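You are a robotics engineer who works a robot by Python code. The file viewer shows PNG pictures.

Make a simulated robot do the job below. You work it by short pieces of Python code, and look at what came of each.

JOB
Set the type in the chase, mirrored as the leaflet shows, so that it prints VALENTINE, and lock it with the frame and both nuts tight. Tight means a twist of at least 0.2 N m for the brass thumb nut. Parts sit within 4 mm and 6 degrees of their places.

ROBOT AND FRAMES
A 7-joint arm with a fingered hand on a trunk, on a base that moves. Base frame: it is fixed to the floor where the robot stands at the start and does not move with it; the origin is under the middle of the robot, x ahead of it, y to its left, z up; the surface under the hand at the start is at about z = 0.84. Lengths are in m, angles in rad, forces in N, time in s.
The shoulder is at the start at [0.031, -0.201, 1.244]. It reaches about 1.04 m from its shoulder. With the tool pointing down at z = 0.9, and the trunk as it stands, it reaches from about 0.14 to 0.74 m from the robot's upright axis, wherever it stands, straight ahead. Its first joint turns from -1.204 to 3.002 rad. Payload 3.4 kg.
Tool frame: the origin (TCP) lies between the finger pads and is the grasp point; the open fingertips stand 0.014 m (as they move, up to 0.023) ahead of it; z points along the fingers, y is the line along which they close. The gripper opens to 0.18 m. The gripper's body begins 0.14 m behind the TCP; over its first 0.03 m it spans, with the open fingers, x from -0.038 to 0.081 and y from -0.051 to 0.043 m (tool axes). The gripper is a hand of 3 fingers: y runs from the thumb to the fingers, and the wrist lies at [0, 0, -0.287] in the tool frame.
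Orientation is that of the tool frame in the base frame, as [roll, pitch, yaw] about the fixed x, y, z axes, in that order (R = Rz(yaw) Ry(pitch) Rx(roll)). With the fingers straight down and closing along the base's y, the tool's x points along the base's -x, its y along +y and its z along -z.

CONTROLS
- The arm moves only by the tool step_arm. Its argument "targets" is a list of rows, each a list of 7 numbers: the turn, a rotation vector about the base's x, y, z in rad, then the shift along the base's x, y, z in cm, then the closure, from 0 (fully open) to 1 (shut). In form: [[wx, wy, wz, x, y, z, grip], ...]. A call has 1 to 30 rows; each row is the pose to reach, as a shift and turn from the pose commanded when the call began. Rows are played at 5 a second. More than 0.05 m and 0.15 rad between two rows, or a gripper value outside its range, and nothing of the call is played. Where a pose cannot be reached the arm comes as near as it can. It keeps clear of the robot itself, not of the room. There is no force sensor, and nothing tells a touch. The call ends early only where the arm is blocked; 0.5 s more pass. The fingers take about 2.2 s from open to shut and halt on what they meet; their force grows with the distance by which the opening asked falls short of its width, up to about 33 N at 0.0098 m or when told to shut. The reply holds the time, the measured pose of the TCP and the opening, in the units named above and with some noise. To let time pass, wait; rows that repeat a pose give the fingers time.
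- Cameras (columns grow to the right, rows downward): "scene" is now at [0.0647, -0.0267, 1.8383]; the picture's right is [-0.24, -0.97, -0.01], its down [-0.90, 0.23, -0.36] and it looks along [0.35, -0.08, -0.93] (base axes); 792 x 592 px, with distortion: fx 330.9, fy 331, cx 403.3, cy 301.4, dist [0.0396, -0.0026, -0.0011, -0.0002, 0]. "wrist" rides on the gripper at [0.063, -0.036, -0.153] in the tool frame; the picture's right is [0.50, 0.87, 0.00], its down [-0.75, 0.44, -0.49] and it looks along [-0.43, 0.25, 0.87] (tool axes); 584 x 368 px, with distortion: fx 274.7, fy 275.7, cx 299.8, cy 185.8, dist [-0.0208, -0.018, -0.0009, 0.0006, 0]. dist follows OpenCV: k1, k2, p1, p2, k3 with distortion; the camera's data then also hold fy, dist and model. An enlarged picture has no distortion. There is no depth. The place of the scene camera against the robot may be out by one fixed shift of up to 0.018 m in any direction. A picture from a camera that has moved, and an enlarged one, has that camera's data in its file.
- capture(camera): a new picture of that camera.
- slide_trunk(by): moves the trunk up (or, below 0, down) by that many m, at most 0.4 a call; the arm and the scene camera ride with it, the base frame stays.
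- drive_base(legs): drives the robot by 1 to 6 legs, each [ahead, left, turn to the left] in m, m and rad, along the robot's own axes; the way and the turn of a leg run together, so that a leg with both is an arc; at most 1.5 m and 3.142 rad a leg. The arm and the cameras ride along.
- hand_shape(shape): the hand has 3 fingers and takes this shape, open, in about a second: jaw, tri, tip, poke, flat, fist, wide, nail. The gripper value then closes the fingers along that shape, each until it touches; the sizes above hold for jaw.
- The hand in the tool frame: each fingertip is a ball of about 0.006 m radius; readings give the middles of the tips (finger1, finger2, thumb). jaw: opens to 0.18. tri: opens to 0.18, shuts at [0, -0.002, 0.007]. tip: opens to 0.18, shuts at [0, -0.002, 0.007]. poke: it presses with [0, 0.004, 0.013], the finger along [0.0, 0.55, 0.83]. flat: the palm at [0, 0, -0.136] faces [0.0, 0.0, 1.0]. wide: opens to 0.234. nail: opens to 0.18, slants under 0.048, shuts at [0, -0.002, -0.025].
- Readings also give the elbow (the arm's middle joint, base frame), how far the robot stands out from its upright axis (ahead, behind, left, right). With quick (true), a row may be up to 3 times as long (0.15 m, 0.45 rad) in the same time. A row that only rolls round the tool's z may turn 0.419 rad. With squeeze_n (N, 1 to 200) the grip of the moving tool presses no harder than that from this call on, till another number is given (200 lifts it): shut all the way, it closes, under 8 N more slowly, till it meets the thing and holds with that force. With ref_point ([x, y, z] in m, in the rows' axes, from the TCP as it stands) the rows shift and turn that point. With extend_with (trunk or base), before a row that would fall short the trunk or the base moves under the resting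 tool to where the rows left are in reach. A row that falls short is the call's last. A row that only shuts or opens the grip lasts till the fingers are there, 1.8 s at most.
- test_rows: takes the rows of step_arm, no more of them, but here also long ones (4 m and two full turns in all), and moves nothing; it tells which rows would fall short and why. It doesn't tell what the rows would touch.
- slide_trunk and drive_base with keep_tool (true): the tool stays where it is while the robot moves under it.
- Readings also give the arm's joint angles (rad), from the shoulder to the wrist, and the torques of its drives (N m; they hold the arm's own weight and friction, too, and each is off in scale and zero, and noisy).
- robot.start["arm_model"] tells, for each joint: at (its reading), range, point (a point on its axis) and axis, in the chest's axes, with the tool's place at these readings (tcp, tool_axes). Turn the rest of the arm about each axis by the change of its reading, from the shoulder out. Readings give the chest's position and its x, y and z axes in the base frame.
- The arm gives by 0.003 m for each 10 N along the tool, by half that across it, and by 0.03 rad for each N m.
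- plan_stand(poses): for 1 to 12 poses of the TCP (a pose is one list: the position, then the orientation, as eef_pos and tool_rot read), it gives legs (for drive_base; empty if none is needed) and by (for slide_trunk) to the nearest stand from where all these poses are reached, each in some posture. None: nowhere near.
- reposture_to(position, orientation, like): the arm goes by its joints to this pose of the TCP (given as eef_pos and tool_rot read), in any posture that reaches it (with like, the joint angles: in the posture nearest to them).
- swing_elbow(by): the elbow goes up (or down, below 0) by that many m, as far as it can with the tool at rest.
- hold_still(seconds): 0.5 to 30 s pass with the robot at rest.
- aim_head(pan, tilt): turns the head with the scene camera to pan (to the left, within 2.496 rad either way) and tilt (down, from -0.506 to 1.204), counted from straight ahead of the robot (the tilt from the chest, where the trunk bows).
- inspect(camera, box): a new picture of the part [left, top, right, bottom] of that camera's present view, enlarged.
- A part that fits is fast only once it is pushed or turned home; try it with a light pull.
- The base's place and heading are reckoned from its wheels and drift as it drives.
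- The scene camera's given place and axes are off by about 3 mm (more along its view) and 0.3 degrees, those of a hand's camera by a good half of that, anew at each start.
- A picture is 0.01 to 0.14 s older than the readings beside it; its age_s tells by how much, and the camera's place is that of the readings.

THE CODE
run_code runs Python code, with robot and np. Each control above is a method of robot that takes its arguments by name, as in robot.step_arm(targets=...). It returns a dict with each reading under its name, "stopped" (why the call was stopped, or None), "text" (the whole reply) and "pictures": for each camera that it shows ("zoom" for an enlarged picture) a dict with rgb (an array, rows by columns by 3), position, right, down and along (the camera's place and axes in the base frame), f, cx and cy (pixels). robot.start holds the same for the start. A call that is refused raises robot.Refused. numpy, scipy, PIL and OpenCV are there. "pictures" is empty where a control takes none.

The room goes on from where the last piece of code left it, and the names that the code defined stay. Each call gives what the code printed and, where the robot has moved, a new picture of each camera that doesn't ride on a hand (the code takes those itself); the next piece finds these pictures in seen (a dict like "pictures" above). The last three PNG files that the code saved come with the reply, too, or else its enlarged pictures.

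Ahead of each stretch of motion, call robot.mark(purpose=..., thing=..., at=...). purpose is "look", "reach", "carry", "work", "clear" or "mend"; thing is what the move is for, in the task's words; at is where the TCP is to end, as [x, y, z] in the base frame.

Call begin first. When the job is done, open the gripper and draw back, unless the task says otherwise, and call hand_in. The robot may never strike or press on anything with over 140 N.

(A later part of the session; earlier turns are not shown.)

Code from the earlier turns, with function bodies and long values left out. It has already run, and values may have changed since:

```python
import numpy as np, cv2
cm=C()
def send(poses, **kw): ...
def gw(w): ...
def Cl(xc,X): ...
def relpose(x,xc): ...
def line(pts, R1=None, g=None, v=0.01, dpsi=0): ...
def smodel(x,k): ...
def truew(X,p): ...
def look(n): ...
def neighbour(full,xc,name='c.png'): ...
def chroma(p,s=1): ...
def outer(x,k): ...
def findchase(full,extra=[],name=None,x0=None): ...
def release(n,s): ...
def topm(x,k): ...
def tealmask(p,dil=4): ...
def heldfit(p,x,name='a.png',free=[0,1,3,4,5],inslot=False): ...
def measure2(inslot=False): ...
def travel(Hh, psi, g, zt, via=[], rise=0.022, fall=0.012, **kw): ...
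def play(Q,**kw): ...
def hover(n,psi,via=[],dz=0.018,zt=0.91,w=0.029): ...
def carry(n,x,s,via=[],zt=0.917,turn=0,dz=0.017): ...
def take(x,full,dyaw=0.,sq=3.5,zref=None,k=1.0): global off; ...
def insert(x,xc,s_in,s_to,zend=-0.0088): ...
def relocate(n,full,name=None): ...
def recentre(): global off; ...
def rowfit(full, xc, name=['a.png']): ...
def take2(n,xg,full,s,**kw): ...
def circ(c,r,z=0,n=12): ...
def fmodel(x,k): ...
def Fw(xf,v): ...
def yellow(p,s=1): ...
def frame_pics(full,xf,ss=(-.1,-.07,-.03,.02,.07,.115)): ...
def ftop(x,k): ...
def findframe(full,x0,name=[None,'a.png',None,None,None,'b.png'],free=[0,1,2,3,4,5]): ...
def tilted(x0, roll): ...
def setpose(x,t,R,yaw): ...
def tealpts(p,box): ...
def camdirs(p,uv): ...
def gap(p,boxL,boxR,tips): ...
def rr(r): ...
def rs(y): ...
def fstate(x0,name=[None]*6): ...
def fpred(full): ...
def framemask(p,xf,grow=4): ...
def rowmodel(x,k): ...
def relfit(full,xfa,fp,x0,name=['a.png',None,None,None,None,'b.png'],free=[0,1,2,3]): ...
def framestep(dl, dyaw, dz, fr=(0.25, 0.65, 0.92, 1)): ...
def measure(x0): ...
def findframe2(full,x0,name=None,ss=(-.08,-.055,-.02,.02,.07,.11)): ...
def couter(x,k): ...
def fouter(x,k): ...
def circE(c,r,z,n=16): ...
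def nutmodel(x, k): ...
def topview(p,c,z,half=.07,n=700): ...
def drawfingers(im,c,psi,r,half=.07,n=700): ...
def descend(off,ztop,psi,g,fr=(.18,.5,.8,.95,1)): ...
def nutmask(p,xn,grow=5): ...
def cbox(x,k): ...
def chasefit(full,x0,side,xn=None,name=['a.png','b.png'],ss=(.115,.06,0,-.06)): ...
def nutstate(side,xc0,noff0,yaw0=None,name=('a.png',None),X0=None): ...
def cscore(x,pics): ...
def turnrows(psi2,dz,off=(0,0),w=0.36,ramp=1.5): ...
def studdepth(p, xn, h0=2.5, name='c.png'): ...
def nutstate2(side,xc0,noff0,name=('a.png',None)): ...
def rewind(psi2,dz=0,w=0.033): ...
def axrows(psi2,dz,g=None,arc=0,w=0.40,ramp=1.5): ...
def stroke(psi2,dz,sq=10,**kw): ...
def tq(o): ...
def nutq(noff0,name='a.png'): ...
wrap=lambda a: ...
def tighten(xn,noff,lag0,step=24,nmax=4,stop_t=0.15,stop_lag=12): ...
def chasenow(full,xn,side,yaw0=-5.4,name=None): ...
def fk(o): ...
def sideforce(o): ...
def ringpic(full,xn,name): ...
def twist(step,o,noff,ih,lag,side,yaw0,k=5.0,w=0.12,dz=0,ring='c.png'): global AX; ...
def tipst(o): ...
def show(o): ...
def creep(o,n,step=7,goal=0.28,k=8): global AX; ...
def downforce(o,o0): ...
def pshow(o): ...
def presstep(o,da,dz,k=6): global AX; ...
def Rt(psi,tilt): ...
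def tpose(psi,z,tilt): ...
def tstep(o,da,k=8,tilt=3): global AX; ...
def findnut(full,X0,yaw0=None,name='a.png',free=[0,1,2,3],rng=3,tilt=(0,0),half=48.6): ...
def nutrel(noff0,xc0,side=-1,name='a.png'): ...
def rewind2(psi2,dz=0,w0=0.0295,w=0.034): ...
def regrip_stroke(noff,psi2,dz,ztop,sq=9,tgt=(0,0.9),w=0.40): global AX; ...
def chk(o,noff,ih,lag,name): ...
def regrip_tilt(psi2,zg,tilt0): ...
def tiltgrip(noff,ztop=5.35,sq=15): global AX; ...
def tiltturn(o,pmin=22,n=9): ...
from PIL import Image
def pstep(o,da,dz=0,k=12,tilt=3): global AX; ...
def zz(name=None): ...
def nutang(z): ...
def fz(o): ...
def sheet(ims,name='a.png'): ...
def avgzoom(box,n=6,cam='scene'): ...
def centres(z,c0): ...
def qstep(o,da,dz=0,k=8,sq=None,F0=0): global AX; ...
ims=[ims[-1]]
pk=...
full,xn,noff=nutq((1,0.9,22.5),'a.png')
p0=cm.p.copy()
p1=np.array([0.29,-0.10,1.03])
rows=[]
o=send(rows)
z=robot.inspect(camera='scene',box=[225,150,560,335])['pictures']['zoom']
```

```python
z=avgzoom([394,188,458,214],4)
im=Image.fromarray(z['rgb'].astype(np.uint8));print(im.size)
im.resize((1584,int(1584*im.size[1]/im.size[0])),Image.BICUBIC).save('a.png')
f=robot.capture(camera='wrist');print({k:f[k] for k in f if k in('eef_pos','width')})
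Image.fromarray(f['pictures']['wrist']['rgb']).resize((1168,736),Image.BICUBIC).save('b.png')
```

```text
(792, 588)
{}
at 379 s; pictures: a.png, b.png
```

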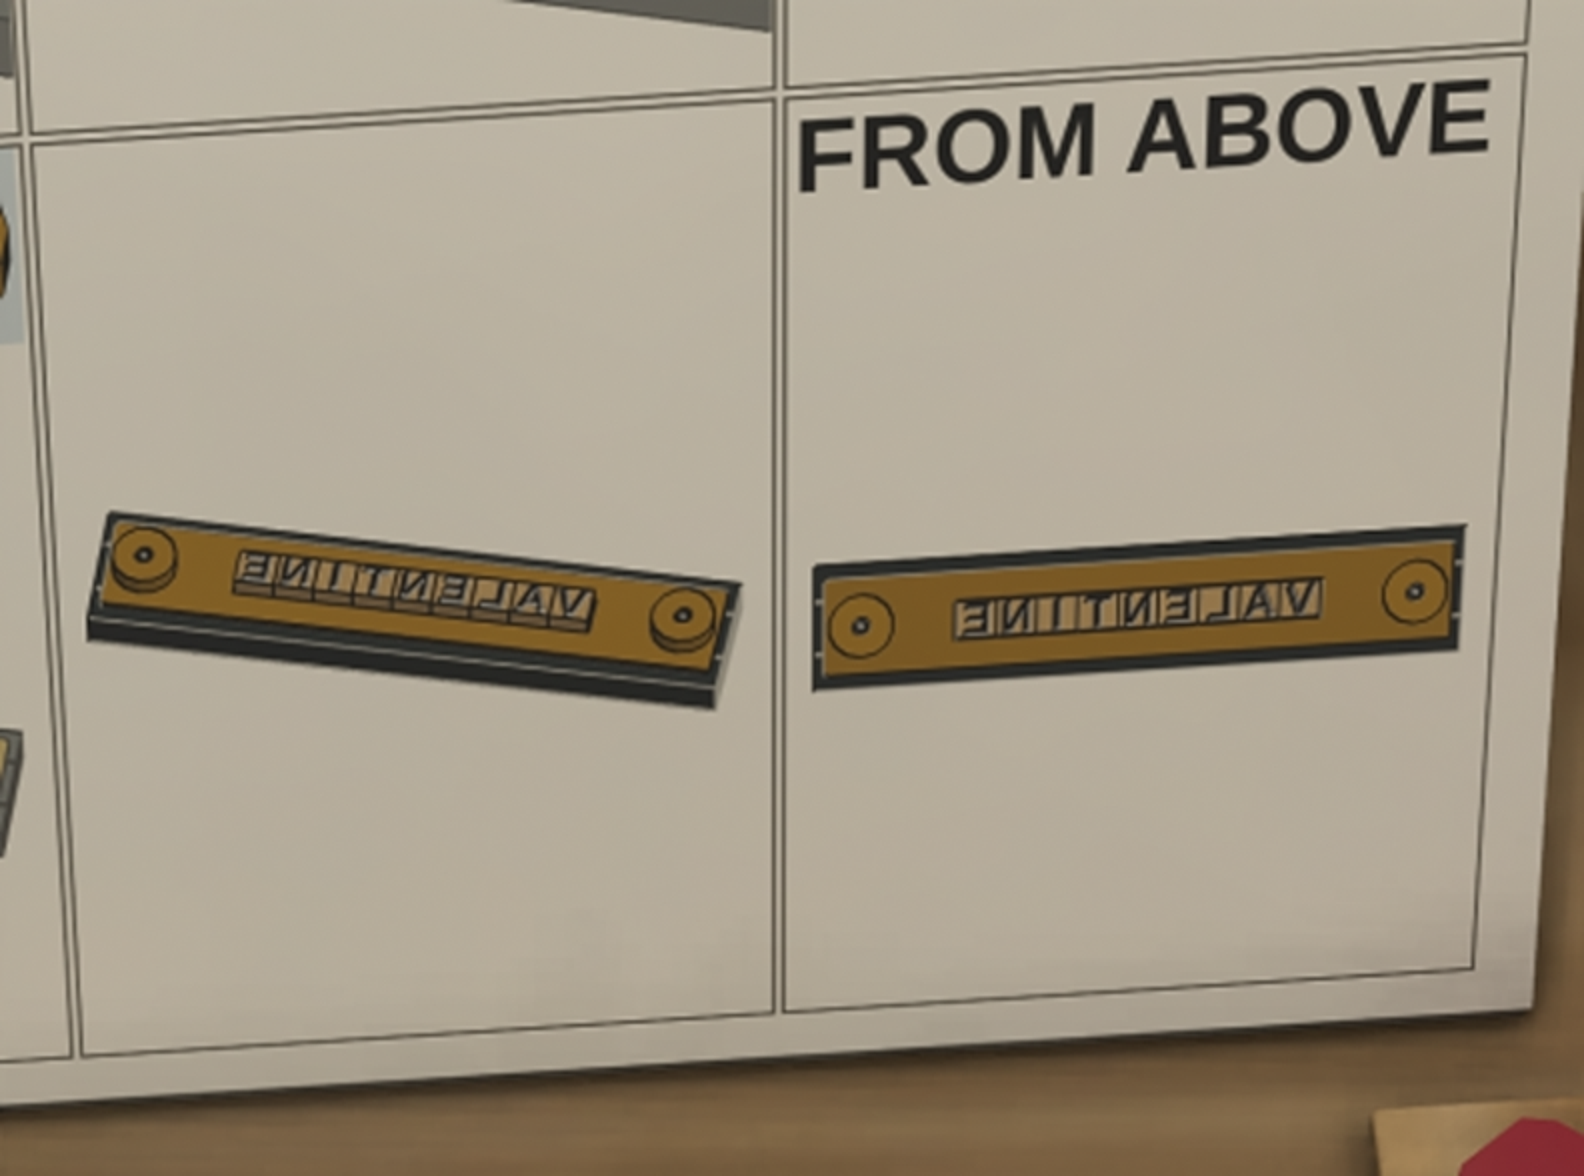

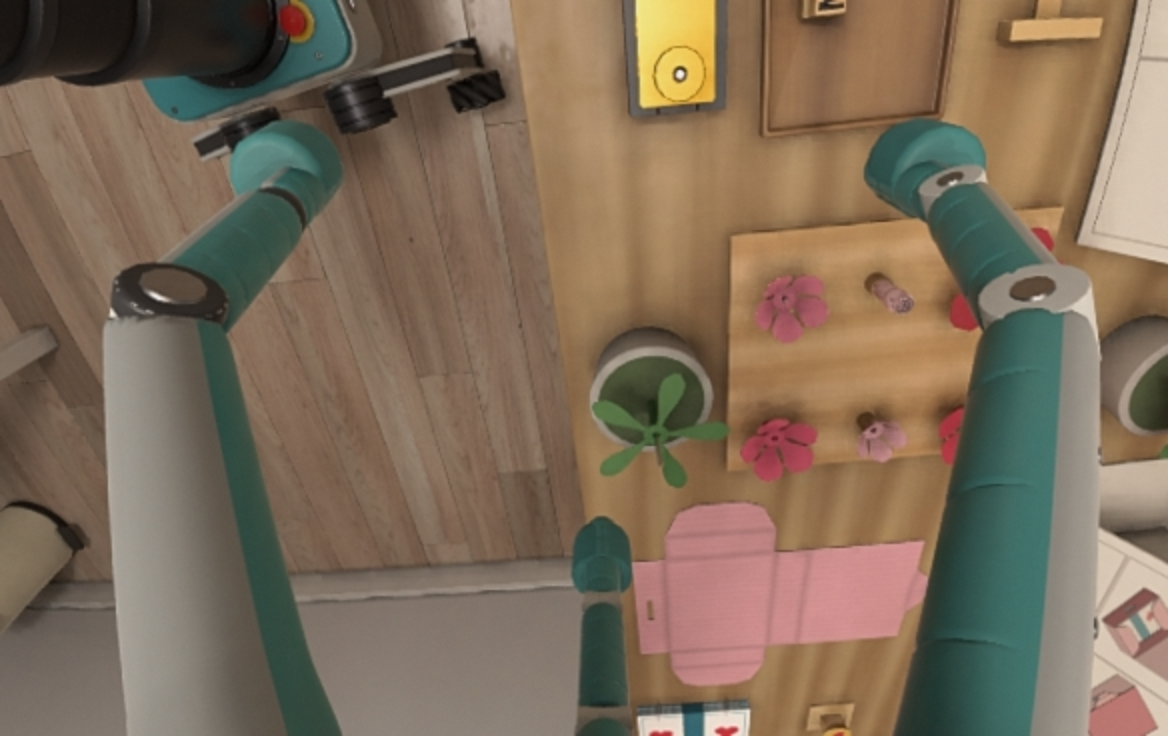

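Request:
hand_in()

```text
Handed in.
```

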